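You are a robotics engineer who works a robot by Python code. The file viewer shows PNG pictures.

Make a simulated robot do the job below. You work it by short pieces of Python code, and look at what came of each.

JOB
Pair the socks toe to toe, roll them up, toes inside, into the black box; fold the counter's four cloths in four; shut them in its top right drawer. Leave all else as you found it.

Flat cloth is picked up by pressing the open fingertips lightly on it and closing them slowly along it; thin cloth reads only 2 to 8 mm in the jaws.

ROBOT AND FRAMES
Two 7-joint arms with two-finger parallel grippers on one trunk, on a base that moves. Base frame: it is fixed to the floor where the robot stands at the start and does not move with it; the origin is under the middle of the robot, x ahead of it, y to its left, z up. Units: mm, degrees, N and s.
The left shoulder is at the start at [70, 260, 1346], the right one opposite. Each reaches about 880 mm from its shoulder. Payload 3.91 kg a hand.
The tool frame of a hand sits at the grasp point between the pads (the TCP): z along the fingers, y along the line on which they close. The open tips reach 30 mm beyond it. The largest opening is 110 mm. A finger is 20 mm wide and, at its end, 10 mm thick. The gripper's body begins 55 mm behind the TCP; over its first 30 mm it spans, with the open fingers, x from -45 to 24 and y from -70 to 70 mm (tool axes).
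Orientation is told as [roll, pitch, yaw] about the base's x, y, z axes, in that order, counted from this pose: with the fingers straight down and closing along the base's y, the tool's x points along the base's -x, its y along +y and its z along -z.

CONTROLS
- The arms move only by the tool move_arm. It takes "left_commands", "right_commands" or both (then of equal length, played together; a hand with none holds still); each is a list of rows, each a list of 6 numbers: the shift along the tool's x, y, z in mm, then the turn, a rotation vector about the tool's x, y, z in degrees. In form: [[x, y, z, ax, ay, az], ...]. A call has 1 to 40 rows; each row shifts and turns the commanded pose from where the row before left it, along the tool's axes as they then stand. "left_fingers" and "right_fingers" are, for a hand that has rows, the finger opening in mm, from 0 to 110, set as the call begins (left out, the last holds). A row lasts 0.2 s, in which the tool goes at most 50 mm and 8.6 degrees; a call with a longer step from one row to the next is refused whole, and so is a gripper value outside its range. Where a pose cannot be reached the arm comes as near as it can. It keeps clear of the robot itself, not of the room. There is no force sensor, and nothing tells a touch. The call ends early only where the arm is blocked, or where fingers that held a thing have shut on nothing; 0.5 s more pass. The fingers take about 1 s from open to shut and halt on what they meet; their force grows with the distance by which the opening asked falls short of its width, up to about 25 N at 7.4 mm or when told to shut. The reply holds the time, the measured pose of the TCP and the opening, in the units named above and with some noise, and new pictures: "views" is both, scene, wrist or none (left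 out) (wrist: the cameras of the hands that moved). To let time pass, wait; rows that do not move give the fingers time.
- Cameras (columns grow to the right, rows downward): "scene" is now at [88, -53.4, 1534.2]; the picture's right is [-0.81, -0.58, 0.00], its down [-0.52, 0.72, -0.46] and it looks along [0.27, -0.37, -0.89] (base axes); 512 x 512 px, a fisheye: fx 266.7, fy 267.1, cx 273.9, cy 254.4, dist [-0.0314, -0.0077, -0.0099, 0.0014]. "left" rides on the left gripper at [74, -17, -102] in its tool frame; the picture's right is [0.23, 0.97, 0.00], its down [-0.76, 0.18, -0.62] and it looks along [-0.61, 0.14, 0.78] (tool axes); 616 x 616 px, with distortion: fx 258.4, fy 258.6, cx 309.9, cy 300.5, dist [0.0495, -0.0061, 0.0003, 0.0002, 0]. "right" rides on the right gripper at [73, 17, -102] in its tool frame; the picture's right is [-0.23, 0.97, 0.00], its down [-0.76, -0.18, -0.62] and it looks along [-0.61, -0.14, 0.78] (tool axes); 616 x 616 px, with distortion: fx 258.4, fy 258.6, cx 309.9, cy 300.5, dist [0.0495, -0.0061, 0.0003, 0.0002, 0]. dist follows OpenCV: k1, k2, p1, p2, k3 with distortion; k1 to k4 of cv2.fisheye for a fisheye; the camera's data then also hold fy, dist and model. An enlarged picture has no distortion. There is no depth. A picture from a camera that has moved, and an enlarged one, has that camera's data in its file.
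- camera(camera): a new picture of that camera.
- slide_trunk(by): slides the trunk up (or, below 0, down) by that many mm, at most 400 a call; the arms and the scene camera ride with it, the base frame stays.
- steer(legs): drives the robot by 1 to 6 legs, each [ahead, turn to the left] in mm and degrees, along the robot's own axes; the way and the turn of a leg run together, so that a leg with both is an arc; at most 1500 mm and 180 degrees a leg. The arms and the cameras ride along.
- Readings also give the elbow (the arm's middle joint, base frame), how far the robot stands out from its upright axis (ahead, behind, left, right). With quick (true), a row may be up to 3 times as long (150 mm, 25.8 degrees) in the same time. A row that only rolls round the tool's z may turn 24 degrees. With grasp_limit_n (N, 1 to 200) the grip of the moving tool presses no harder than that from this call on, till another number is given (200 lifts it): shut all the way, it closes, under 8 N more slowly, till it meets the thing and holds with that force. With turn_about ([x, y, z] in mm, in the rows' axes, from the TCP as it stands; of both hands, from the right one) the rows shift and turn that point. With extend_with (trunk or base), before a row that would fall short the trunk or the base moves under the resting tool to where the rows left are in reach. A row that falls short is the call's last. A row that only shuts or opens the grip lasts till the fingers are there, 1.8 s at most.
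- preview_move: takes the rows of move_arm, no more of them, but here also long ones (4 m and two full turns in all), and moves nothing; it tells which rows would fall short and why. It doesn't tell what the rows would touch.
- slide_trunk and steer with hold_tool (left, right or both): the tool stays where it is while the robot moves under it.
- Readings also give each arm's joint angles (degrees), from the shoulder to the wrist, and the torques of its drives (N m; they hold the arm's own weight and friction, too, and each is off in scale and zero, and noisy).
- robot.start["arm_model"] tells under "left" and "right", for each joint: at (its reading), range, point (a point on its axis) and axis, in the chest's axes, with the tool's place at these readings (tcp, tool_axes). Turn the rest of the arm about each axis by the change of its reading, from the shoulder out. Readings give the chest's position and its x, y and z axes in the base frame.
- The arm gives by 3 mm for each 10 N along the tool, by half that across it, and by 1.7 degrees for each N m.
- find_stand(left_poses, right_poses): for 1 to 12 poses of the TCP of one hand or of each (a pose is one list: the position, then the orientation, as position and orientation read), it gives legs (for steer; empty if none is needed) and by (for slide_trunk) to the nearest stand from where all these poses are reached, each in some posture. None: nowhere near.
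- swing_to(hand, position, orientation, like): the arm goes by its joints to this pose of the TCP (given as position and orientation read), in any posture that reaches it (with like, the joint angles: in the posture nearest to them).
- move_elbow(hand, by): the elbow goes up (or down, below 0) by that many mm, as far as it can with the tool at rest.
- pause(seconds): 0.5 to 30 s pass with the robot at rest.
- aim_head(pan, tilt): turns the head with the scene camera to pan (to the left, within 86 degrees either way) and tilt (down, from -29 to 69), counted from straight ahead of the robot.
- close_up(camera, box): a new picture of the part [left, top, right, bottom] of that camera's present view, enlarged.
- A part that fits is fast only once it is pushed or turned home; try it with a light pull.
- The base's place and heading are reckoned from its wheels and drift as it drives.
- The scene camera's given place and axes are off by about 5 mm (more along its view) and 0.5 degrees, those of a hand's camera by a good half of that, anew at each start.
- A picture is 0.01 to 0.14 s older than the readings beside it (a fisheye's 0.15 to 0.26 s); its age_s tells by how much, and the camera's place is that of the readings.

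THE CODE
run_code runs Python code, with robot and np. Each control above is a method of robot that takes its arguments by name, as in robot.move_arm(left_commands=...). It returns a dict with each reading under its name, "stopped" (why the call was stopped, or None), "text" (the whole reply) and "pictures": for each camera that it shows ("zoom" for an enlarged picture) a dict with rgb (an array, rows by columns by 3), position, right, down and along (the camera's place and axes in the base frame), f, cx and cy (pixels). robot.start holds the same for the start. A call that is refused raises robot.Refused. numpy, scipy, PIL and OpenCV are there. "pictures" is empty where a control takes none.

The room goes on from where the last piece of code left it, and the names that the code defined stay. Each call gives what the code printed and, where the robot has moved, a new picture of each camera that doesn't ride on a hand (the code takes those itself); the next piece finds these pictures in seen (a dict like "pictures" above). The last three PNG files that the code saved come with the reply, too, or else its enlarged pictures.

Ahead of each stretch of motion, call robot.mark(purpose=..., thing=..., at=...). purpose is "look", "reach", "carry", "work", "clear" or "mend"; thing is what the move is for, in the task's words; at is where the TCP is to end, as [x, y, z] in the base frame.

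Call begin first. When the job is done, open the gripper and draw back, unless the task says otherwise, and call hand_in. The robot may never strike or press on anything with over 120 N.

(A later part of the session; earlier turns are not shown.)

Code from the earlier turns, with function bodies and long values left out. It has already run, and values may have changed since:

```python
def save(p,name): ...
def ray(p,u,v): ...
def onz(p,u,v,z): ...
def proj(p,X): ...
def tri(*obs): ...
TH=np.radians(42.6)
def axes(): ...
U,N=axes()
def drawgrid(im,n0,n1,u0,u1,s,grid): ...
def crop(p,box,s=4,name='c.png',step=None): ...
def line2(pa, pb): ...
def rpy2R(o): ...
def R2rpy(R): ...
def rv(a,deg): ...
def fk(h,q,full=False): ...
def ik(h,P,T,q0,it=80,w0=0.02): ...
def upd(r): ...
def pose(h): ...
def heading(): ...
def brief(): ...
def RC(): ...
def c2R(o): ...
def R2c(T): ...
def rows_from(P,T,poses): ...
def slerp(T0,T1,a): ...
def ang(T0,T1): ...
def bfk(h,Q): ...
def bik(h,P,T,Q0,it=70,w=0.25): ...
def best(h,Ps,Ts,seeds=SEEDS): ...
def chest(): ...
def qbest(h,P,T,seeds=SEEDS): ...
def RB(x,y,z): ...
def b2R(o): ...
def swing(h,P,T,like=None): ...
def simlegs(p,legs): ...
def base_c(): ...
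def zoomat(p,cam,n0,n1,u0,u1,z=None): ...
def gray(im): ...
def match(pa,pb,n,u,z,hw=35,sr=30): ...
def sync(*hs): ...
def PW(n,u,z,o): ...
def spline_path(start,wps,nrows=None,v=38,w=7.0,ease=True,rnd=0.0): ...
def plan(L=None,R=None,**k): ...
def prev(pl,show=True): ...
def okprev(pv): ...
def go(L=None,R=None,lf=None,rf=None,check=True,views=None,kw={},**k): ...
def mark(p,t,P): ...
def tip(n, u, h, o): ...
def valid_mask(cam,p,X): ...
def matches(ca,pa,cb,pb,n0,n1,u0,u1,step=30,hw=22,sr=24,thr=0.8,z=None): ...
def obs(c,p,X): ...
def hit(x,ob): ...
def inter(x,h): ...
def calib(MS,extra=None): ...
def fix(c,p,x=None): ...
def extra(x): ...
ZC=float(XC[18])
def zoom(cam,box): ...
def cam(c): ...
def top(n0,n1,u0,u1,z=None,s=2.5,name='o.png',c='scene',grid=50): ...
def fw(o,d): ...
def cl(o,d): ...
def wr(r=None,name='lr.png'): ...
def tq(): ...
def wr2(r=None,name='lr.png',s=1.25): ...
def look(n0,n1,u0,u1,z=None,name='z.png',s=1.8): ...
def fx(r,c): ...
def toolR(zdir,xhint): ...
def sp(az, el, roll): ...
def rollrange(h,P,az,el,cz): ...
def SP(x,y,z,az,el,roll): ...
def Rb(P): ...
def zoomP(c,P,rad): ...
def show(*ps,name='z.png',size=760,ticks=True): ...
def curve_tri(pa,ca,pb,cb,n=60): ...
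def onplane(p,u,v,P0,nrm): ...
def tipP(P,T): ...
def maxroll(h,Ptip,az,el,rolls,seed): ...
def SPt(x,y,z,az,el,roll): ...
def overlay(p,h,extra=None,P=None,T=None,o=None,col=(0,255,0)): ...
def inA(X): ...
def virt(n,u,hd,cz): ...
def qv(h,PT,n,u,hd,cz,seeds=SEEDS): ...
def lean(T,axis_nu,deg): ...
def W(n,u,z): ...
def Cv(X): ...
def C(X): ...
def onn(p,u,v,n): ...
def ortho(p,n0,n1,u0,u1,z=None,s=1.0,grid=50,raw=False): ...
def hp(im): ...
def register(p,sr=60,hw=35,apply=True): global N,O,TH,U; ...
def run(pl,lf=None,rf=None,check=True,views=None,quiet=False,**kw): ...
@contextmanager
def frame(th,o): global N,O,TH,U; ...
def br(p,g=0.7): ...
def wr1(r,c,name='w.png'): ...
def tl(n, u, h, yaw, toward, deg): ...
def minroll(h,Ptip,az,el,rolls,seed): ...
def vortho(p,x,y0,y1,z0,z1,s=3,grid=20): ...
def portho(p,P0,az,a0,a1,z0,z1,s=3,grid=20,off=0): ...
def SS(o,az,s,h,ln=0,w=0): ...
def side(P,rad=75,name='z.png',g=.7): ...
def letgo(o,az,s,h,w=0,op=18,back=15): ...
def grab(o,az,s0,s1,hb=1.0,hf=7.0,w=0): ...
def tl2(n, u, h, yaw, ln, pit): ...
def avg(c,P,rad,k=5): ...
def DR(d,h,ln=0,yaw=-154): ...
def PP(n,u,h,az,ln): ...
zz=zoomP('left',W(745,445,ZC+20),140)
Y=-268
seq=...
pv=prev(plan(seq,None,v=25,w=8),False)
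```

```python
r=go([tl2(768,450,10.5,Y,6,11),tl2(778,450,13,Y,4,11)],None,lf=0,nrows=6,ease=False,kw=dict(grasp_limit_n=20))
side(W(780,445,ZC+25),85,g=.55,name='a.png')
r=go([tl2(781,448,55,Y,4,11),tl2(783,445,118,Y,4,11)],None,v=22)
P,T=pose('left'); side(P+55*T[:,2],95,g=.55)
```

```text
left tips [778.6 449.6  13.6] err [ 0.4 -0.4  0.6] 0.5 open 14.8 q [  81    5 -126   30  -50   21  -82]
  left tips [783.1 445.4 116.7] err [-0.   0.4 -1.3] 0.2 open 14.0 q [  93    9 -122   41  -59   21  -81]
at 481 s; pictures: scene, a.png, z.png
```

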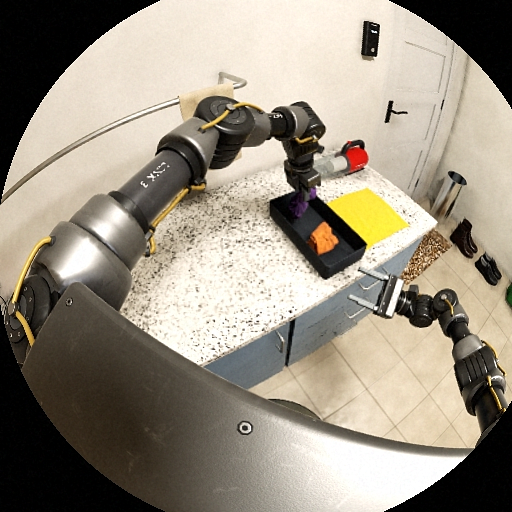

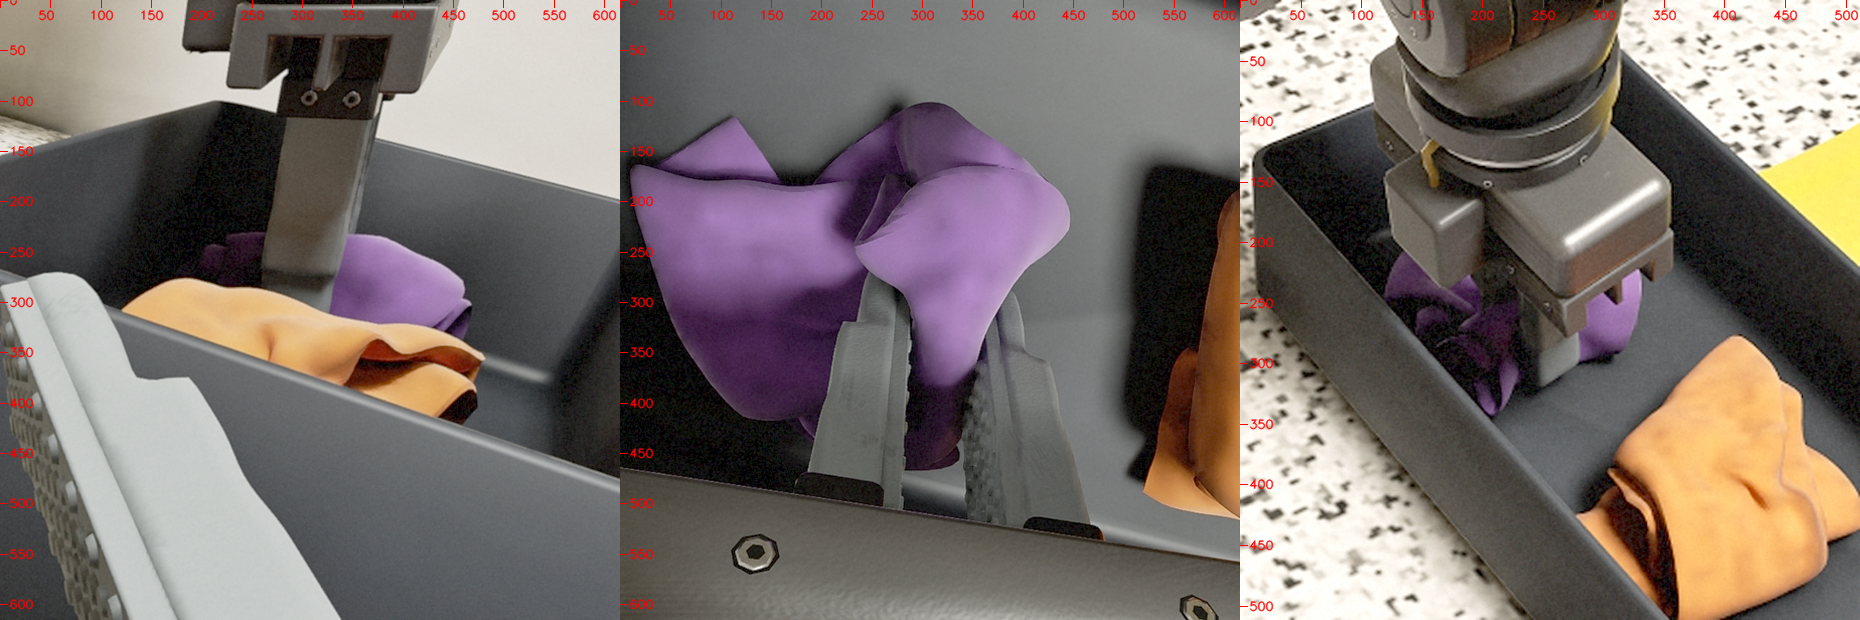

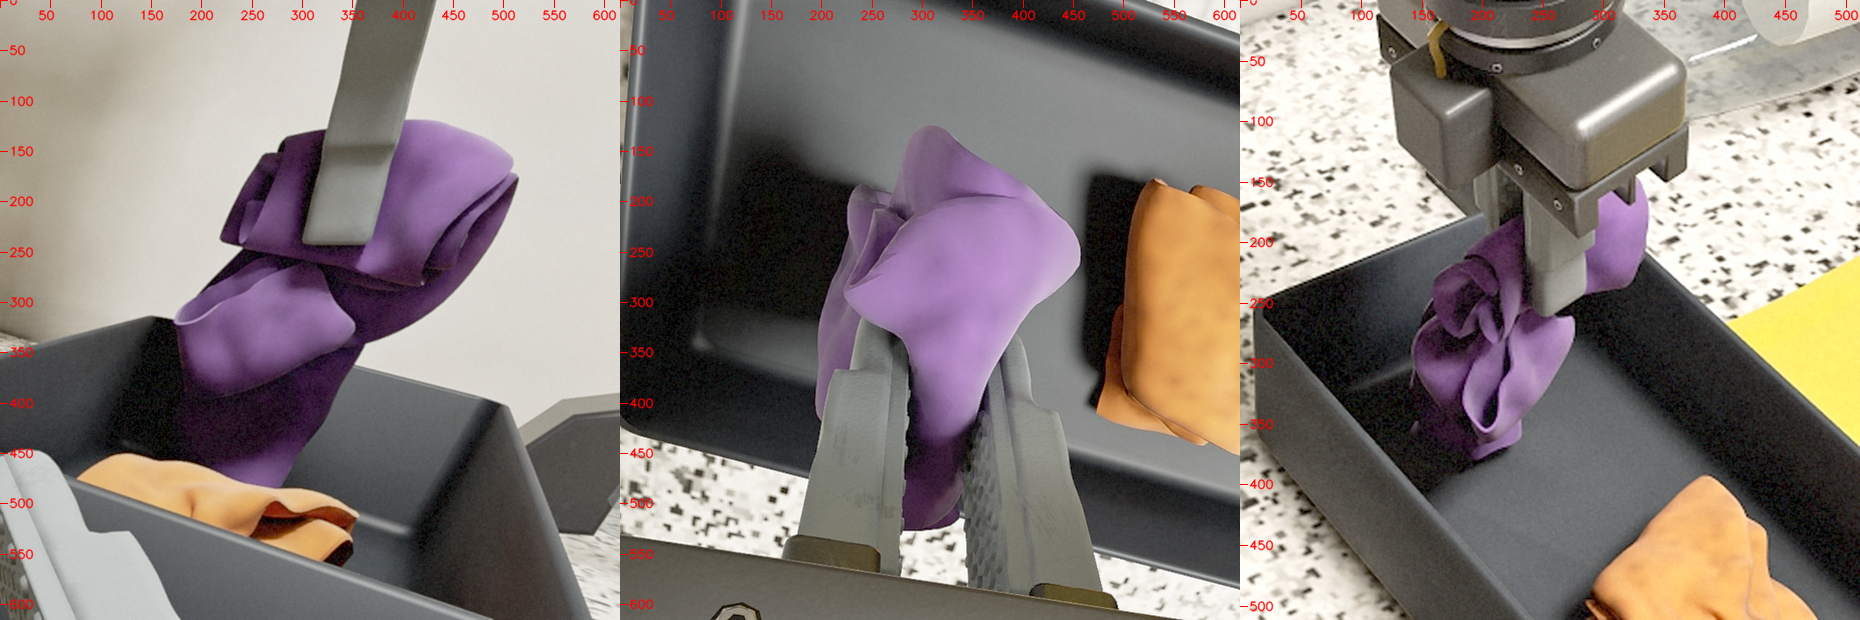

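```python
r=go([tl2(784,438,92,Y,6,11),tl2(806,438,66,Y,10,12),tl2(832,440,42,Y,15,13),tl2(847,442,28,Y,20,14)],None,v=15,w=6)
side(W(825,445,ZC+20),85,g=.5,name='a.png')
r=go([tl2(832,445,32,Y-3,29,12),tl2(816,447,28,Y-5,37,11)],None,v=12,w=6)
side(W(815,445,ZC+20),85,g=.5)
```

```text
left tips [847.  442.4  26.9] err [ 0.1  0.3 -1.1] 0.3 open 14.0 q [  81    4 -130   27  -47   10  -80]
  left tips [816.3 446.4  26.9] err [ 0.3 -0.6 -1.2] 0.1 open 13.6 q [  80    0 -126   36  -57  -17  -78]
at 486 s; pictures: scene, a.png, z.png
```

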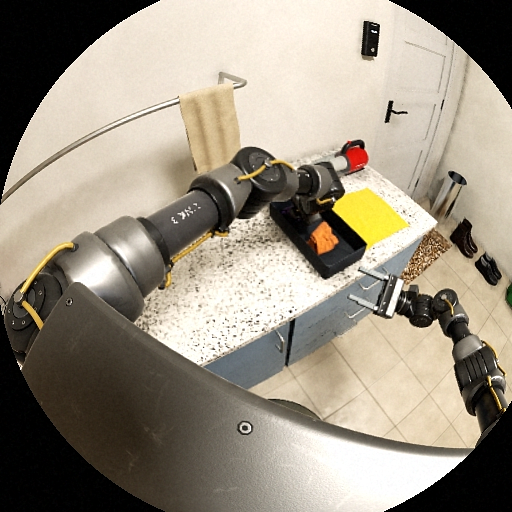

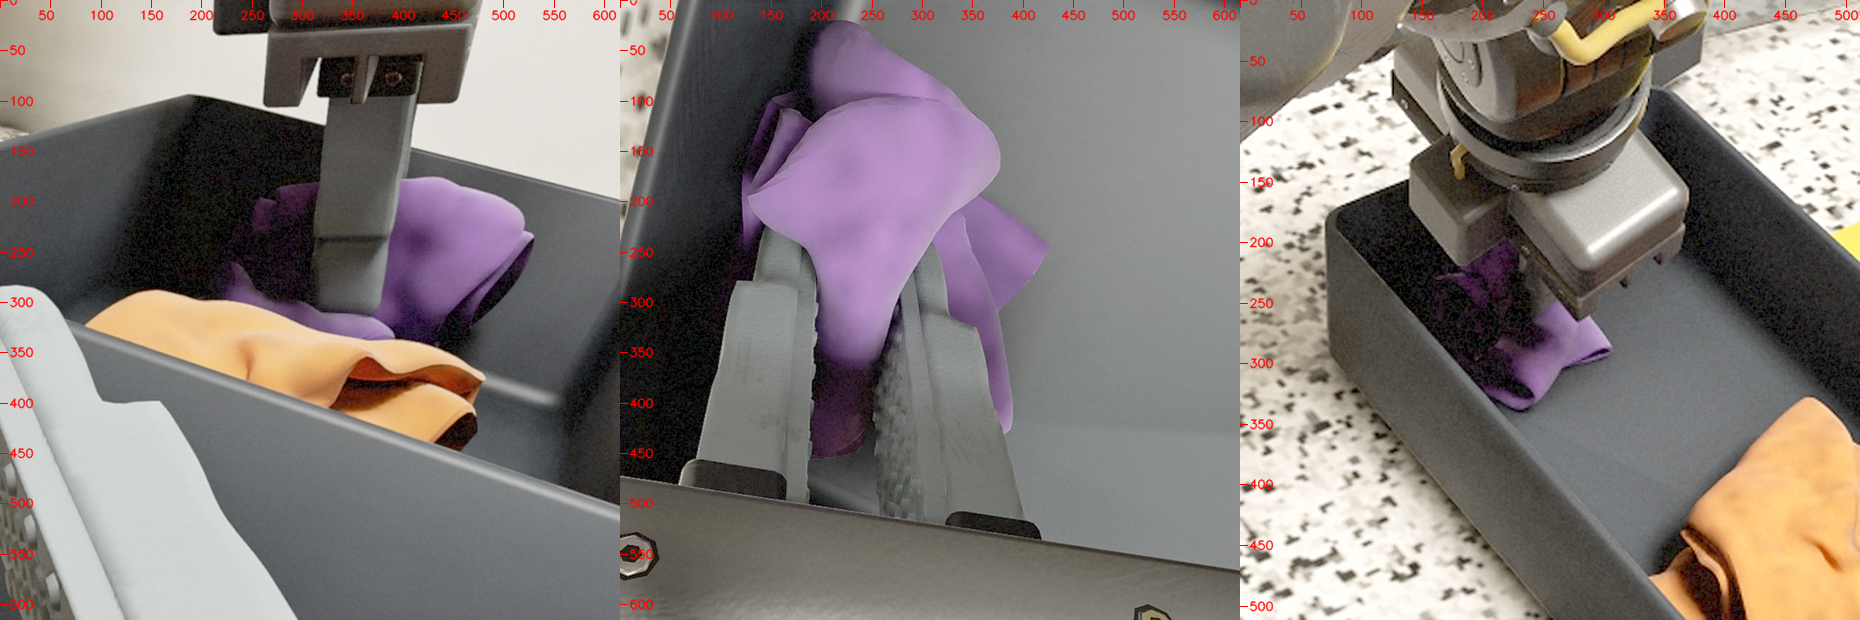

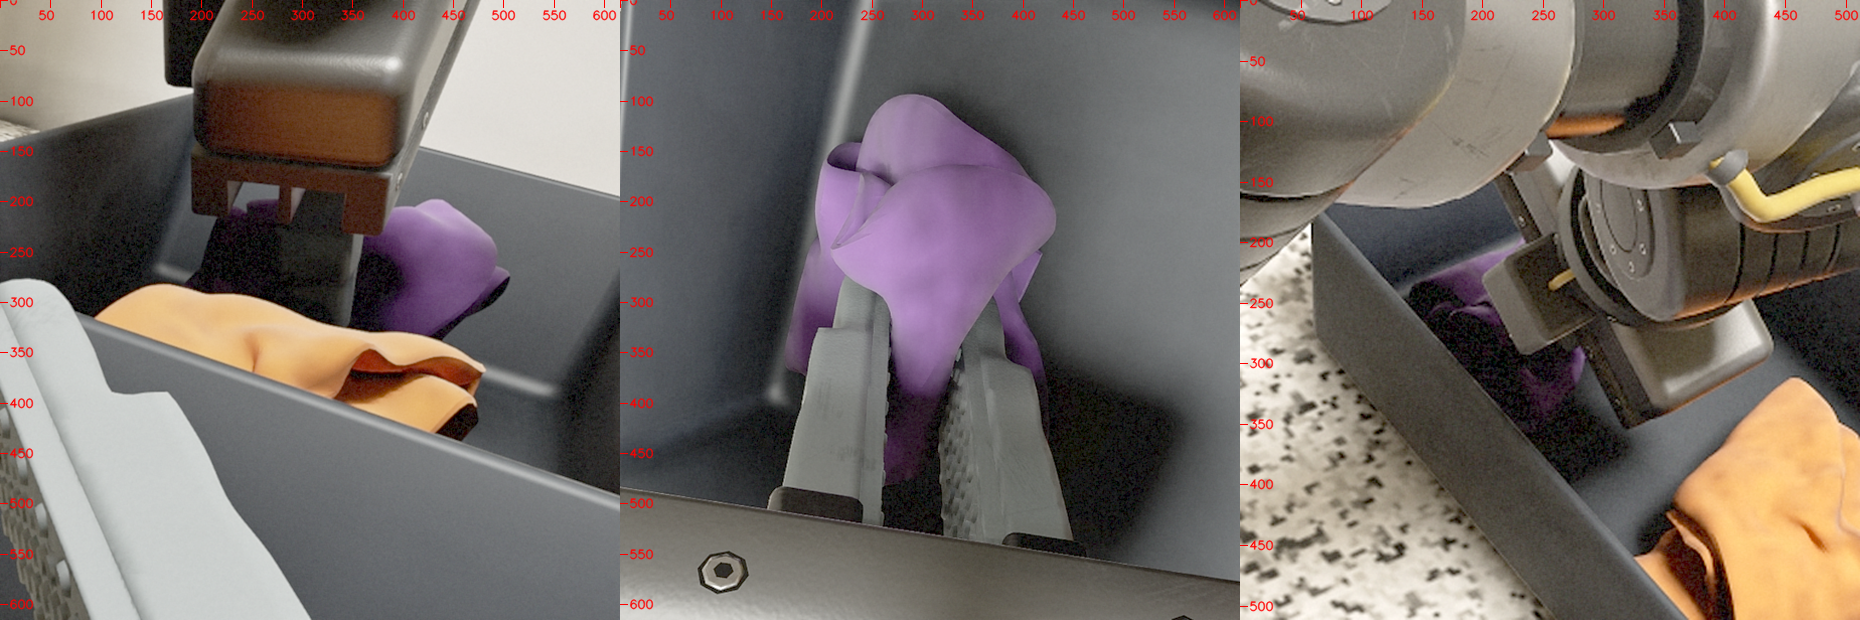

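```python
mark('clear','purple sock pair',tl2(740,470,150,-265,5,13))
r=go([tl2(800,447,30,Y-5,28,11),tl2(791,447,32,Y-5,20,11)],None,lf=56,nrows=5)
r=go([tl2(783,448,65,Y-3,14,11),tl2(755,465,135,Y,5,13)],None,v=22)
side(W(780,445,ZC+25),130,g=.55)
zz=zoomP('left',W(745,445,ZC+20),150)
save(np.hstack([ortho(br(zz,.6),610,890,350,520,ZC+25,3.3,20),ortho(br(zoomP('scene',W(745,445,ZC+20),150),.6),610,890,350,520,ZC+25,3.3,20)]),'o.png')
```

```text
left tips [791.8 447.1  31.1] err [ 0.7  0.1 -0.9] 0.3 open 56.0 q [  83    6 -120   41  -56   -4  -83]
  left tips [755.6 465.6 133.7] err [ 0.5  0.5 -1.3] 0.3 open 56.0 q [  93   18 -108   60  -65    4  -76]
at 489 s; pictures: scene, z.png, o.png
```

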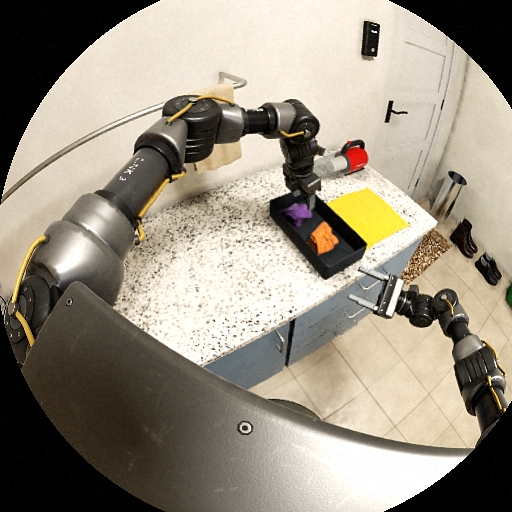

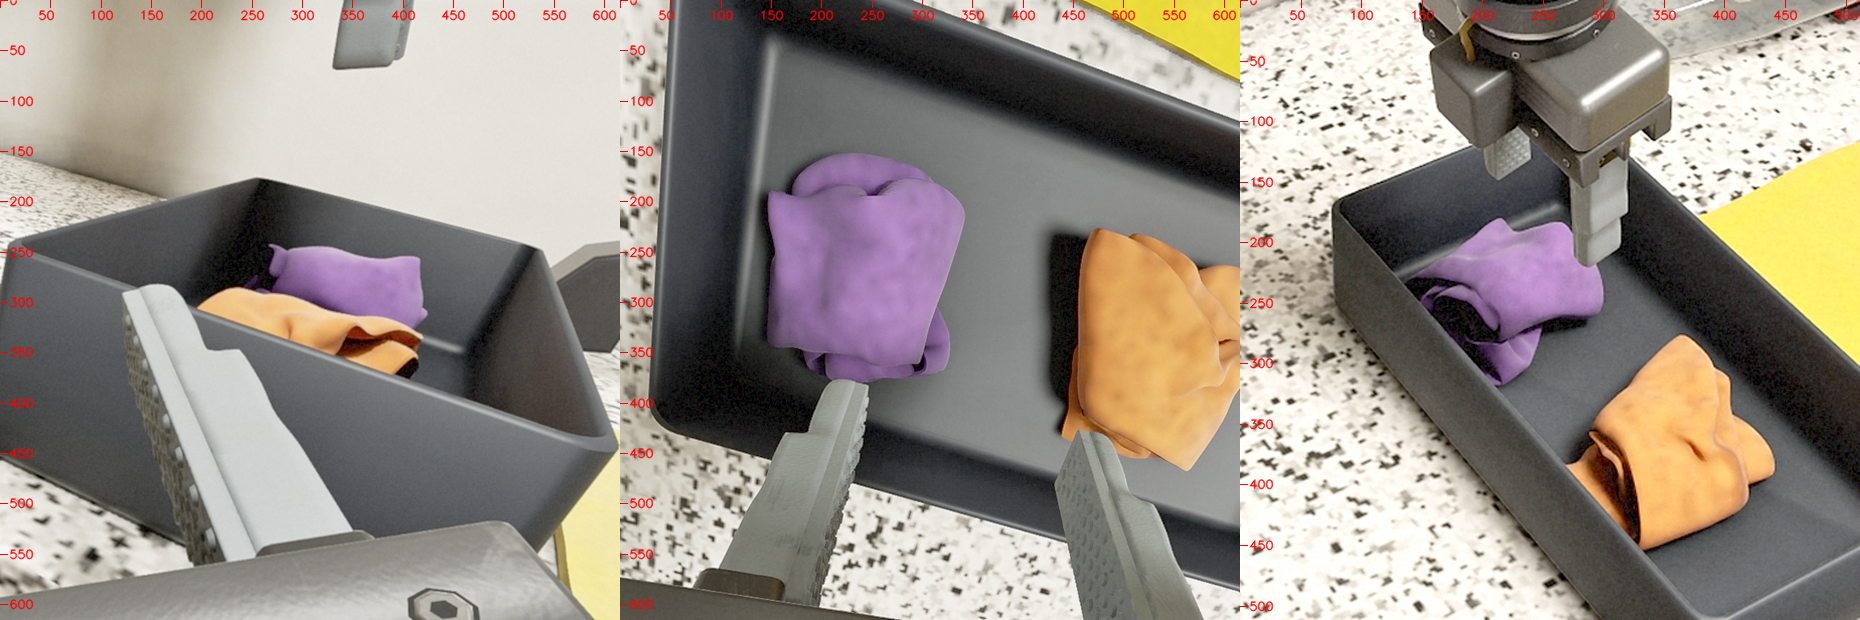

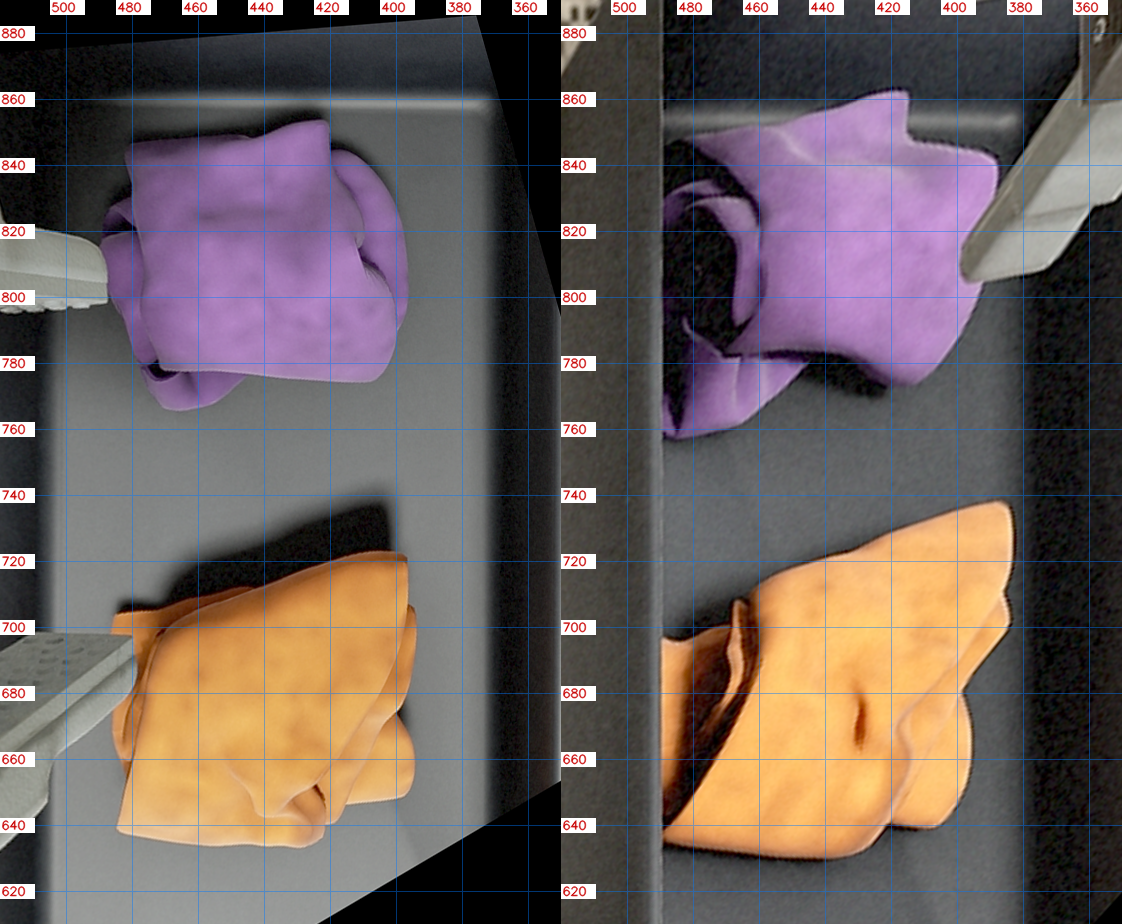

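```python
a=avg('scene',W(800,470,ZC+20),60,4); b=avg('left',W(800,455,ZC+20),62,3); c=avg('scene',W(675,455,ZC+20),65,3)
show(br(a,.4),br(b,.5),br(c,.6),size=660)
```

```text
at 489 s; pictures: z.png
```

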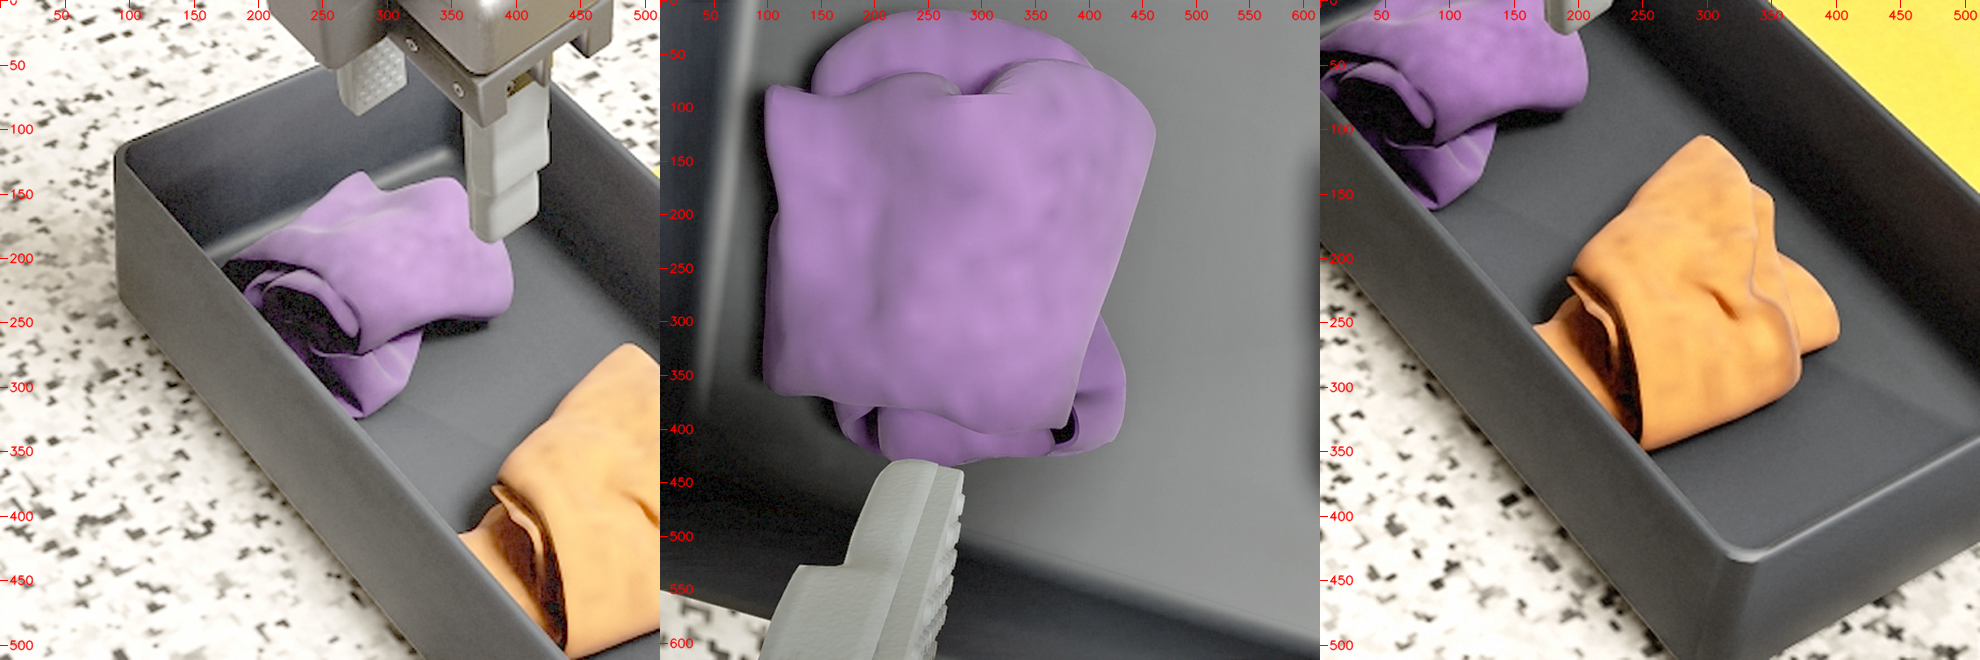

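```python
print('start at',C([0,0,0])[:2],'start heading',-(np.degrees(TH)-90))
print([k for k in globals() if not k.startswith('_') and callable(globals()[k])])
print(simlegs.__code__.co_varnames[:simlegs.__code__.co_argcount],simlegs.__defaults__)
def HP(n,u,z,az,dip,roll=0):
    # fingers point to azimuth az, dipped by dip below horizontal; closing line vertical-ish for roll=0
    a=np.radians(az); d=np.radians(dip); zc=np.array([np.cos(a)*np.cos(d),np.sin(a)*np.cos(d),-np.sin(d)]); zb=N*zc[0]+U*zc[1]+np.array([0,0,zc[2]])
    xb=np.cross([0,0,1.],zb); xb/=np.linalg.norm(xb); yb=np.cross(zb,xb); T=rv(zb,roll)@np.c_[xb,yb,zb]; return (W(n,u,z),T)
for ub in (1000,1080,1150):
  for hd in (0,-12):
    for cz in (1346,1230):
        L=[tl(1010,1380,20,-90,0,35),tl(990,1540,20,-90,5,35),tl(990,1540,20,-90,5,50),tl(745,1350,2,-180,0,0),tl(880,ub+130,2,-90,0,15),tl(560,ub+130,2,-90,0,0),tl(560,ub+130,10,-90,180,40)]
        R=[tl(600,310,2,-40,-50,10),tl(880,ub-130,2,90,0,15),tl(560,ub-130,10,90,180,40),HP(500,300,717,-30,25),HP(220,300,717,-50,25),tl(400,450,-230,0,-70,10),tl(400,250,-230,0,-70,20)]
        print(ub,hd,cz,'L',np.round(qv('left',L,195,ub,hd,cz)[1]),'R',np.round(qv('right',R,195,ub,hd,cz)[1]))
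```

```text
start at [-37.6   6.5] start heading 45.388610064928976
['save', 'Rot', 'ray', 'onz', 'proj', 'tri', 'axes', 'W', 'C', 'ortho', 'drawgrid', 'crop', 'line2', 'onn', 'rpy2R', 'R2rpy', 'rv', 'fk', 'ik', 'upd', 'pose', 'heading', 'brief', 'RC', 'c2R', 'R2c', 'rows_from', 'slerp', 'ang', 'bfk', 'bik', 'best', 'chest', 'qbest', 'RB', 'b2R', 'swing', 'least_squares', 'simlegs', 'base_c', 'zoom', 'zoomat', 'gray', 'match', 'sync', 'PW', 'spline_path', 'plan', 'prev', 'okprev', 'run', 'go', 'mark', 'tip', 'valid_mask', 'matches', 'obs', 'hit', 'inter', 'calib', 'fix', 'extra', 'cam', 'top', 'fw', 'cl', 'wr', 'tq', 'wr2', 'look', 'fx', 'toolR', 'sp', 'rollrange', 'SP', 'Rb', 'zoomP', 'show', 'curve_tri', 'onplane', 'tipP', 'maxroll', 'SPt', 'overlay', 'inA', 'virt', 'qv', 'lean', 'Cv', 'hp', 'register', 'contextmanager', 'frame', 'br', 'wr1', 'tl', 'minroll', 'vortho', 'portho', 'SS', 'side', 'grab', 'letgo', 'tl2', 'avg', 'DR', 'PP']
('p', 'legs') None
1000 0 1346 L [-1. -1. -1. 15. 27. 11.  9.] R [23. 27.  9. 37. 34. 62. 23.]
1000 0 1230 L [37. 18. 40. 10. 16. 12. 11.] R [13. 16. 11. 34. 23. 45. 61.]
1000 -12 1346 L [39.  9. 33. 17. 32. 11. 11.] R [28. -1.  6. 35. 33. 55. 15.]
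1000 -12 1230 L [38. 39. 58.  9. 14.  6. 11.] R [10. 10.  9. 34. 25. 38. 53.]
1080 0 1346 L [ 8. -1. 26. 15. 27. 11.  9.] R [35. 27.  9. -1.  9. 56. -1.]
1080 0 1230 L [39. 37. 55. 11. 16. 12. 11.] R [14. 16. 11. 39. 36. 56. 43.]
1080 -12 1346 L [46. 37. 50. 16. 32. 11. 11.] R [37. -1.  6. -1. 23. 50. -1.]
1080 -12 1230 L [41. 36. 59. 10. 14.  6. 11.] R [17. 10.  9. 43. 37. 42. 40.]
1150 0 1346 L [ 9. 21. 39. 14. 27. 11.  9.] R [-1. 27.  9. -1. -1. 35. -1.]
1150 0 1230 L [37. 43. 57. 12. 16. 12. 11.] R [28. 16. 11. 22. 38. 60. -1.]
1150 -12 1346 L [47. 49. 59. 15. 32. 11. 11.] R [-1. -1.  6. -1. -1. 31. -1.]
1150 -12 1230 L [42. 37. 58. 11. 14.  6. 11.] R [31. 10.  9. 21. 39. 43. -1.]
at 489 s; pictures: none, as the robot has not moved
```

```python
import os
print(sorted(f for f in os.listdir('.') if f.endswith('.png')))
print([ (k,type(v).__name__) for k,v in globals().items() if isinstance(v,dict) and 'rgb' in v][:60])
save(robot.start['pictures']['scene']['rgb'],'s.png')
```

```text
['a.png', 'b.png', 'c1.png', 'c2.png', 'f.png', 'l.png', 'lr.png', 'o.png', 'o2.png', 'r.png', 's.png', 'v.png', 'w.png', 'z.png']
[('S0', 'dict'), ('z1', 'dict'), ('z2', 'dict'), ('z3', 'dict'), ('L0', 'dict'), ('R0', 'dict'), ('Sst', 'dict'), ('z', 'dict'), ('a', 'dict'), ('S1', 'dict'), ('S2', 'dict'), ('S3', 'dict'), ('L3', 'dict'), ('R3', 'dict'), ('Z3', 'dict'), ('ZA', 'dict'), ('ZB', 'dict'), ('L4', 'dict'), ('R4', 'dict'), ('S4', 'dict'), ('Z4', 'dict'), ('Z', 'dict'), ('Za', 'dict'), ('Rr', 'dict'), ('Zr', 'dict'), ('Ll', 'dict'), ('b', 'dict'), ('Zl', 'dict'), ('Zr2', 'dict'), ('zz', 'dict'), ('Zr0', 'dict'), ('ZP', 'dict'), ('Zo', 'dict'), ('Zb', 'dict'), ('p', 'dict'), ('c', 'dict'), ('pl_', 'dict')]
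at 489 s; pictures: s.png
```

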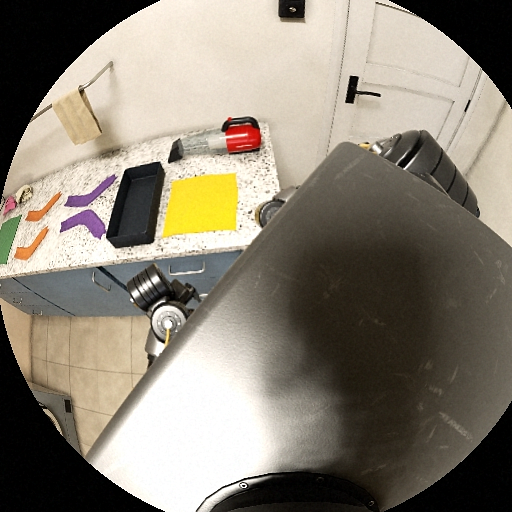

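```python
ps=[globals()[k] for k in ('S1','S2','S3','S4')]
for p_ in ps: print(C(p_['position']),Cv(p_['along']))
save(np.vstack([np.hstack([p_['rgb'] for p_ in ps[:2]]),np.hstack([p_['rgb'] for p_ in ps[2:]])]),'s.png')
```

```text
[  -0.6  143.  1652.2] [ 0.2  0.8 -0.6]
[  -0.4  142.3 1652.2] [ 0.2  0.8 -0.6]
[ 307.8  953.9 1623. ] [ 0.6  0.1 -0.8]
[ 307.   953.8 1563.2] [ 0.6  0.1 -0.8]
at 489 s; pictures: s.png
```

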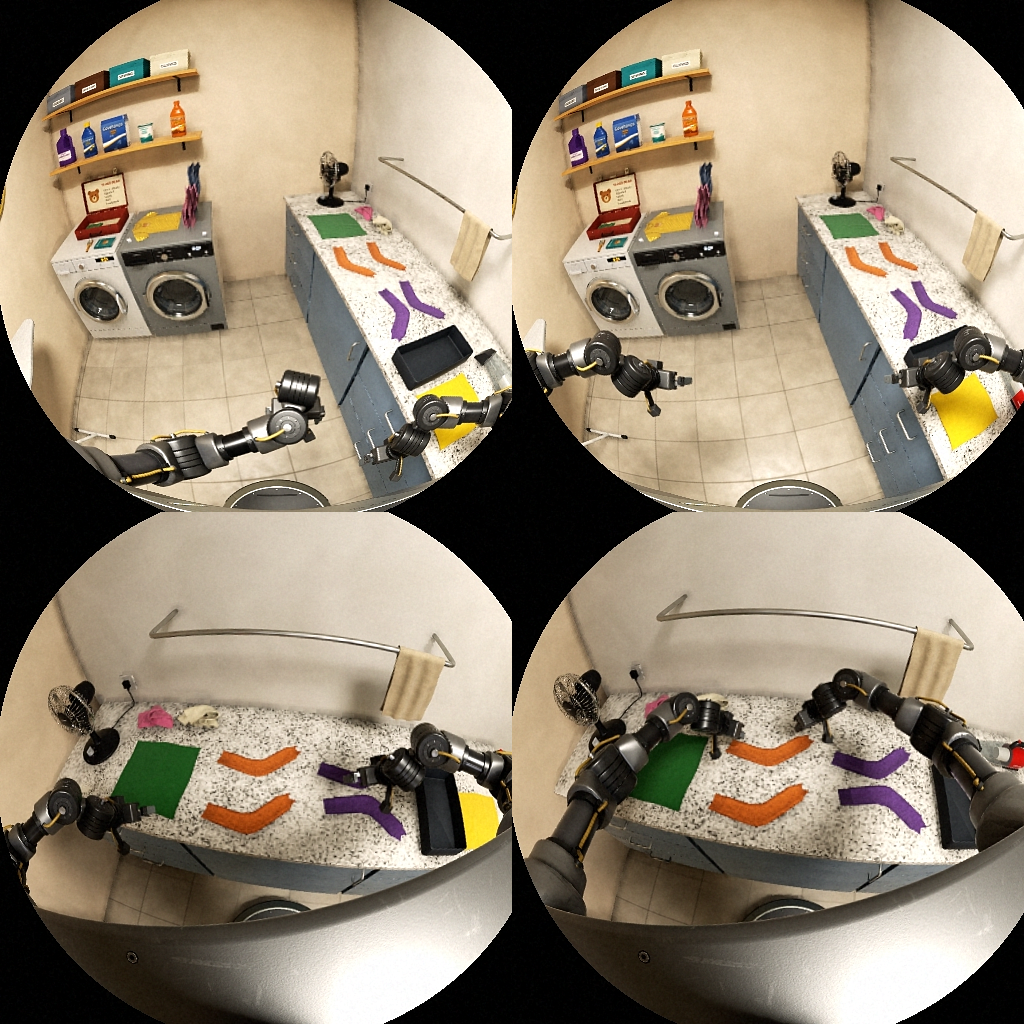

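```python
brief()
def RP(x,y,z,yaw,lean_=0):
    X=C(RB(x,y,z)); hd=heading()-(np.degrees(TH)-90); return tl(X[0],X[1],z-ZC,yaw+hd,hd,lean_)
Lr=RP(500,250,985,-100,15); Rr_=RP(480,-280,985,50,15)
print(C(Lr[0]),C(Rr_[0]))
Lmid=tl(700,560,150,-210,-30,12)
pl=plan([Lmid,Lr],[Rr_],v=40,w=8); pv=prev(pl,False); print(len(pl['left']),pv['text'][:400])
print(qbest('right',*Rr_),qbest('left',*Lr))
def sim(legs,p=(189.8,928.9,-56.1)):
    n,u,h=p
    for d,t in legs:
        for i in range(100): h+=t/200; n+=d/100*np.cos(np.radians(h)); u+=d/100*np.sin(np.radians(h)); h+=t/200
        print('  ',round(n),round(u),round(h,1))
sim([[-95,0],[-75,54],[125,0]])
```

```text
t 488.5 stop None base [189.8 928.9] -56.1 chest z 1297.4 out [760.0, 280.0, 430.0, 410.0]
left nuz [ 752.9  472.2 1003.6] rpy [-4.7 13.  92.2] open 56.0 q [  93.4   17.9 -108.1   60.5  -64.8    3.7  -76.4] elb [ 720.2  761.9 1309. ]
right nuz [463.9 468.5 899.7] rpy [103.   67.3 -44. ] open 69.6 q [ 41.4  13.9 -48.1  43.9 -63.2  48.3 157.7] elb [  98.5  472.  1031.1]
[ 671.7  659.7 1014. ] [ 220.6  380.8 1014. ]
22 every row is in reach
(array([  97.8,   43.8, -107.3,  125.2,  -74.5,  -17. ,  119.9]), np.float64(9.545204669731632)) (array([  98.1,   38.4, -107.9,  120.5,  -73.4,  -15.7,   70.6]), np.float64(10.643274958549497))
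   137 1008 -56.1
   74 1043 -2.1
   199 1038 -2.1
at 489 s; pictures: scene
```

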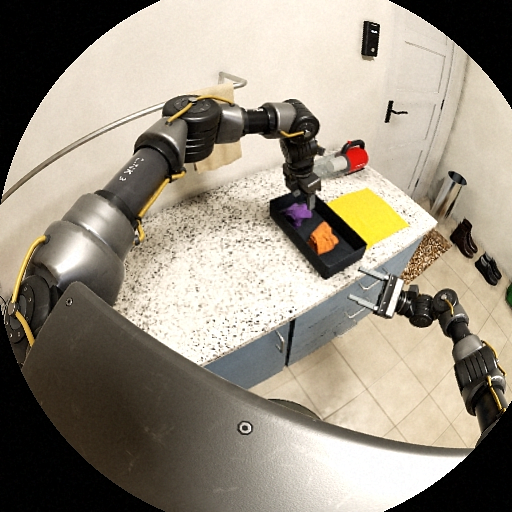

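```python
Lr=RP(510,260,965,-100,15); Rr_=RP(490,-300,965,50,15)
mark('clear','sock box',Lr)
r=go([Lmid,Lr],[Rr_],lf=40,rf=45,v=40,w=8)
mark('reach','cloths',tl(685,745,125,50,0,15))
r=upd(robot.steer(legs=[[-100,0],[-70,56],[118,0]])); sync(); brief()
r=upd(robot.aim_head(pan=0,tilt=50))
register(cam('scene')); brief()
```

```text
left tips [690.2 650.5 122.4] err [ 0.2  0.  -1.9] 0.2 open 40.0 q [  96   39 -110  117  -70  -18   66]
  right tips [214.4 354.7 123.7] err [ 0.6 -0.2 -0.6] 0.3 open 45.2 q [  95   46 -109  121  -71  -19  113]
t 498.6 stop None base [ 193.8 1036.8] -1.9 chest z 1300.6 out [550.0, 280.0, 550.0, 590.0]
left nuz [ 709.4 1281.   993.4] rpy [  14.9    2.6 -101.9] open 40.0 q [  95.8   39.3 -110.   117.   -69.7  -17.9   65.6] elb [ 593.  1501.4 1322. ]
right nuz [667.7 722.1 994.1] rpy [-11.4  -9.6  48.9] open 45.2 q [  95.3   46.4 -109.   120.8  -70.4  -18.6  112.1] elb [ 525.4  511.7 1316. ]
matches 345 inliers 286 turn 1.77 shift [-1.  23.4] at [ 858.4 1072. ] scale 0.9972
t 499.9 stop None base [ 194.2 1039.7] -0.1 chest z 1300.5 out [550.0, 280.0, 550.0, 590.0]
left nuz [ 702.8 1299.7  992.9] rpy [  14.9    2.6 -100.1] open 40.0 q [  95.8   39.3 -110.   117.   -69.7  -17.9   65.6] elb [ 578.8 1516.4 1322. ]
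right nuz [678.5 739.6 993.6] rpy [-11.3  -9.6  50.7] open 45.2 q [  95.3   46.4 -109.   120.8  -70.4  -18.6  112.1] elb [ 541.8  525.1 1316. ]
at 500 s; pictures: scene
```

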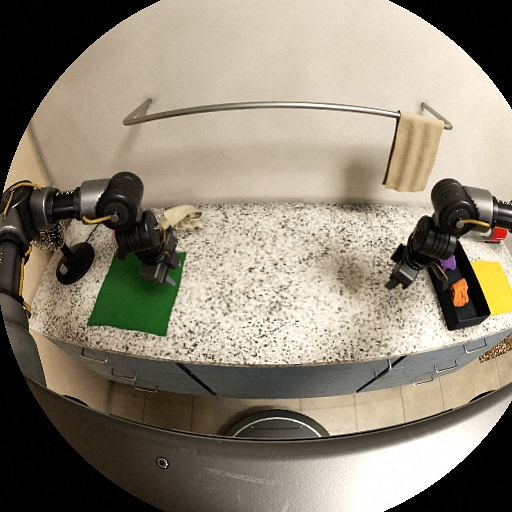

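```python
z=top(520,1160,1250,1900,z=ZC+3,s=1.5)
a=zoomP('scene',W(1060,1420,ZC+25),150); b=zoomP('left',W(1040,1560,ZC+25),220); c=zoomP('right',W(1040,1500,ZC+25),220)
show(a,b,c,size=660)
print(robot.camera(camera='left')['pictures']['left']['along'])
```

```text
Traceback (most recent call last):
  File "code175", line 2, in <module>
    a=zoomP('scene',W(1060,1420,ZC+25),150); b=zoomP('left',W(1040,1560,ZC+25),220); c=zoomP('right',W(1040,1500,ZC+25),220)
                                               ~~~~~^^^^^^^^^^^^^^^^^^^^^^^^^^^^^^^
  File "code35", line 7, in zoomP
    return zoom(c,[q[0]-hw,q[1]-hw,q[0]+hw,q[1]+hw])
  File "code22", line 14, in zoom
    def zoom(cam,box): return fix(cam,robot.close_up(camera=cam,box=[int(b) for b in box])['pictures']['zoom'])
                                                                     ~~~^^^
ValueError: cannot convert float NaN to integer
at 500 s; pictures: o.png
```

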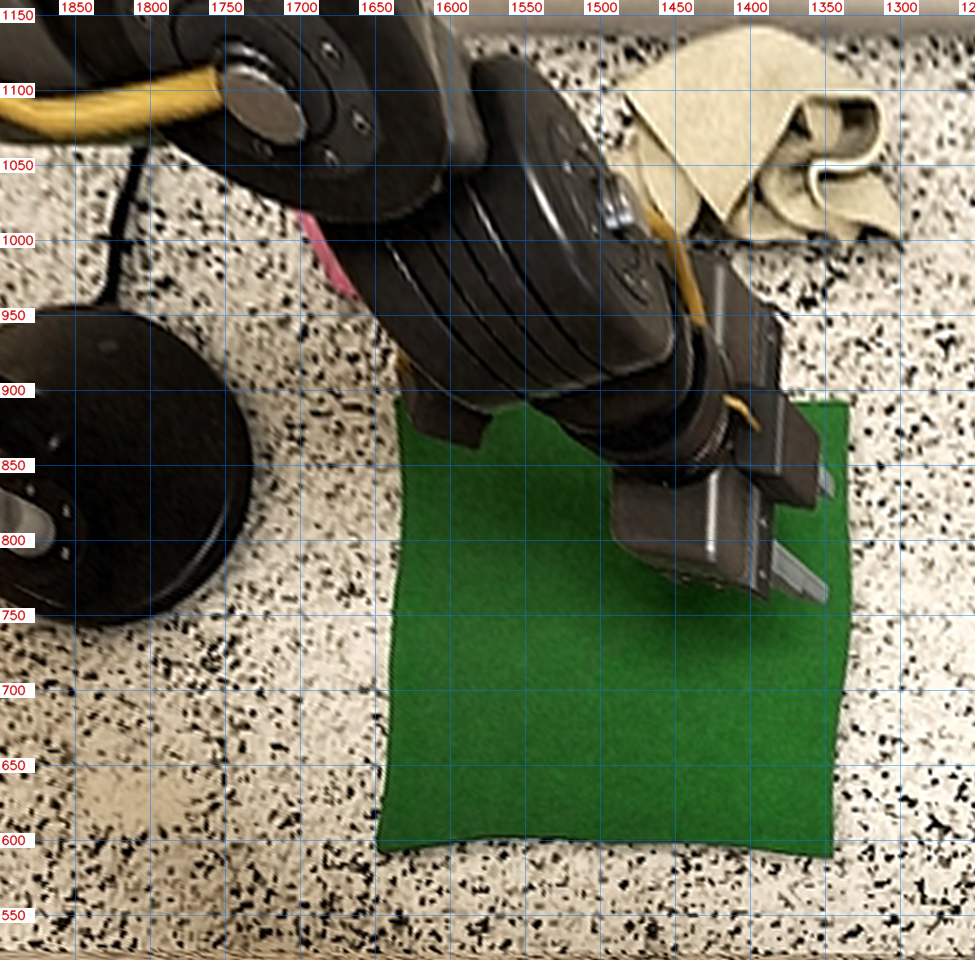

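```python
n0,u0=base_c()[:2]
for cz in (1300,1350,1400,1428):
    L=[tl(742,1362,2,-90,0,0),tl(742,940,2,-90,0,0),tl(875,1190,2,-90,0,5),tl(740,1190,140,-90,0,20),tl(615,1190,10,-90,0,45),tl(560,1190,30,-90,0,45),tl(780,1190,330,-90,0,45)]
    R=[tl(875,940,2,90,0,5),tl(740,940,140,90,0,20),tl(615,940,10,90,0,45),tl(665,1195,2,0,0,0),tl(665,1195,2,180,0,0),tl(665,950,10,0,90,45),tl(600,310,2,45,-45,10)]
    print(cz,'L',np.round(qv('left',L,n0,u0,0,cz)[1]),'R',np.round(qv('right',R,n0,u0,0,cz)[1]))
zz=zoomP('scene',W(600,1345,ZC+2),40); z2_=zoomP('left',W(742,1338,ZC+2),60); show(br(zz,.6),br(z2_,.6),size=600)
```

```text
1300 L [13. -1. 23. 12. 18.  9.  9.] R [18. 12. 17. -1. -1. 23. 26.]
1350 L [15.  0. 21. 12. 25. 18.  9.] R [16. 12. 21. -1. -1. 24. 31.]
1400 L [20. -1. 11. 13. 31. 27.  8.] R [-1. 12. 26. -1. -1. 26. 37.]
1428 L [29. -1. -1. 16. 35. 29. 12.] R [-1. 16. 29. -1. -1. 27. 37.]
at 500 s; pictures: z.png
```

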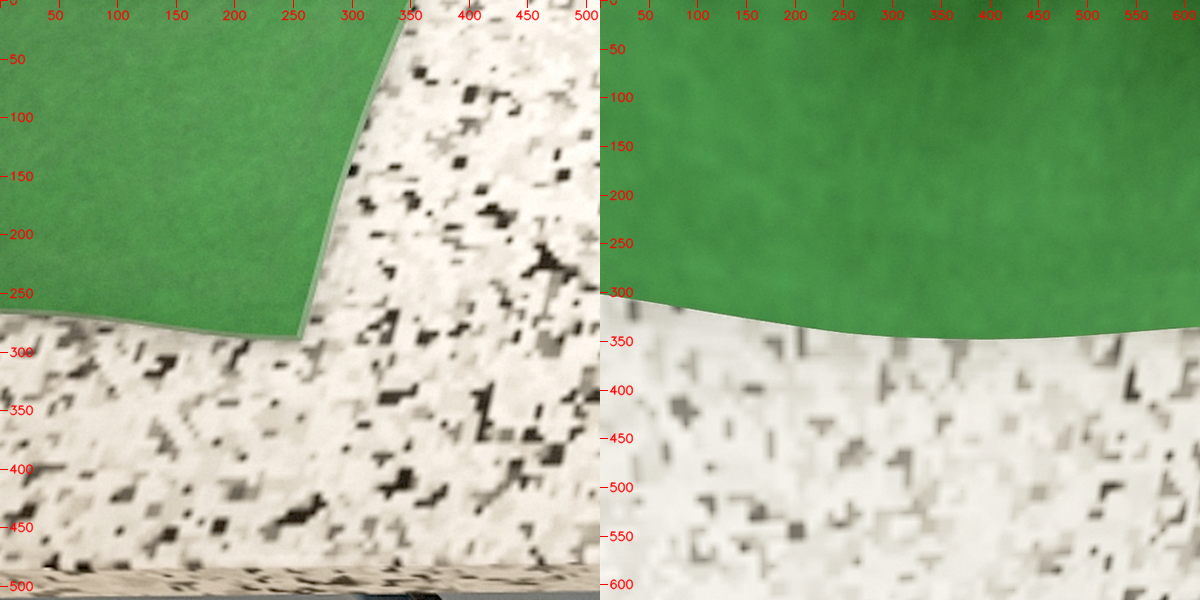

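```python
def tq2(n,u,h,yaw,ln=0,pit=0):
    # like tl2, but h is the height of the lower tip corners
    P,T=tl2(n,u,h,yaw,ln,pit); return (P+np.array([0,0,10*abs(T[2,0])]),T)
for pe,ue in [(25,860),(30,860),(35,860),(25,890)]:
    wp=[tq2(738,1350,50,-92,0,4),tq2(740,1362,1,-90,0,5),tq2(735,1110,1,-90,0,10),tq2(730,ue,1,-90,0,pe)]
    pv=prev(plan(wp,None,v=40),False); print(pe,ue,pv['text'][:140])
```

```text
25 860 every row is in reach
30 860 every row is in reach
35 860 every row is in reach
25 890 every row is in reach
at 500 s; pictures: scene
```

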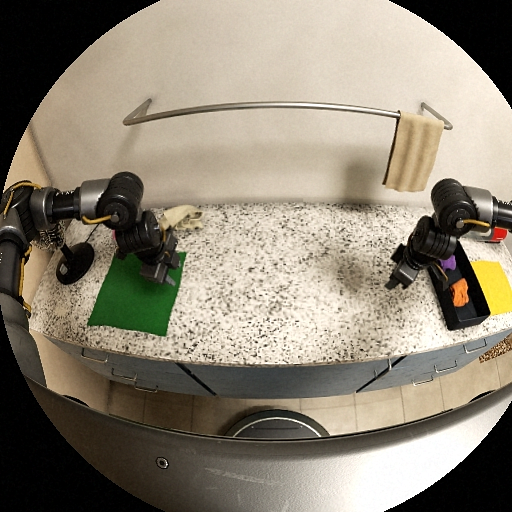

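```python
mark('reach','green cloth',tq2(742,1362,1,-90,0,5))
r=go([tq2(738,1350,45,-92,2,4),tq2(742,1362,1.5,-90,0,5)],None,lf=108,v=25)
mark('carry','green cloth',tq2(730,862,1,-90,0,25))
r=go([tq2(738,1230,1.3,-90,0,8)],None,v=30)
z=top(520,1000,1100,1700,z=ZC+3,s=1.5)
```

```text
left tips [ 742.3 1361.3    3.6] err [ 0.3 -0.6  1.2] 0.1 open 107.6 q [  83   39 -112   83  -59    1   45]
  left tips [ 739.1 1230.6    3.8] err [1.1 0.5 1.2] 0.2 open 107.6 q [  81   27 -109   85  -60   -2   58]
at 503 s; pictures: scene, o.png
```

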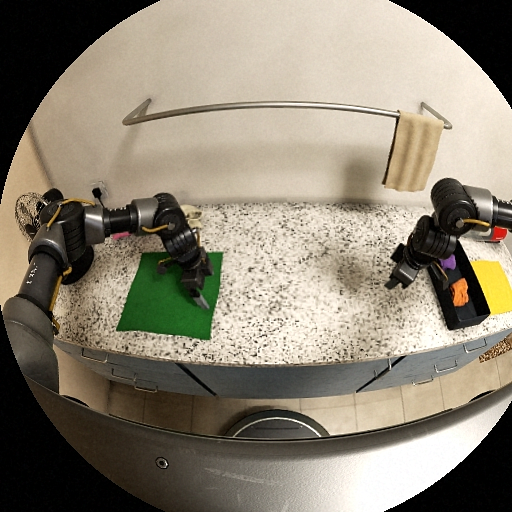

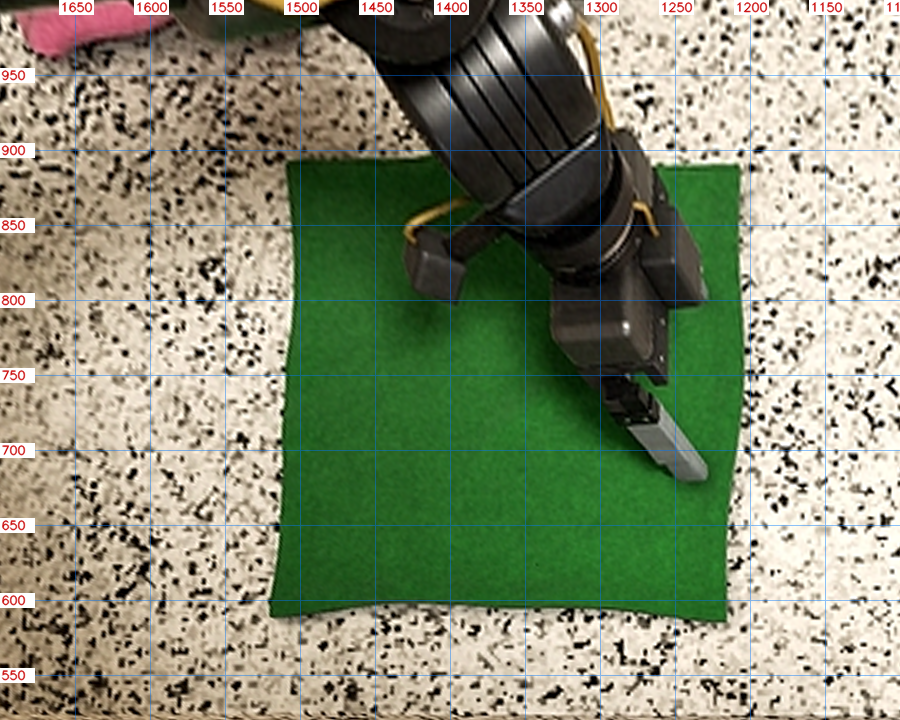

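```python
r=go([tq2(728,1060,1.3,-90,0,13),tq2(716,868,1.3,-90,0,25)],None,v=38)
mark('reach','green cloth',tq2(850,1120,2,-90,0,0))
r=go([tq2(722,885,35,-90,0,22),tq2(790,1030,65,-90,3,8),tq2(845,1120,55,-90,3,0)],[tq2(690,742,122,55,12,0),tq2(780,790,95,75,6,0),tq2(845,862,55,90,3,0)],lf=44,rf=44,v=38)
z=top(520,960,760,1220,z=ZC+3,s=2)
show(br(zoomP('left',W(860,1125,ZC+2),70),.7),br(zoomP('right',W(860,855,ZC+2),70),.7),size=600)
```

```text
left tips [716.7 868.2   6.6] err [0.7 0.1 1.2] 0.2 open 107.6 q [  73  -12 -102   55  -51    1   66]
  left tips [ 845.5 1119.7   54.1] err [ 0.4 -0.2 -0.9] 0.2 open 44.4 q [  86   -3 -114   43  -68   12   51]
  right tips [845.2 861.8  54.5] err [ 0.2 -0.1 -0.5] 0.1 open 45.2 q [  88    9 -116   55  -65   11   49]
at 508 s; pictures: scene, o.png, z.png
```

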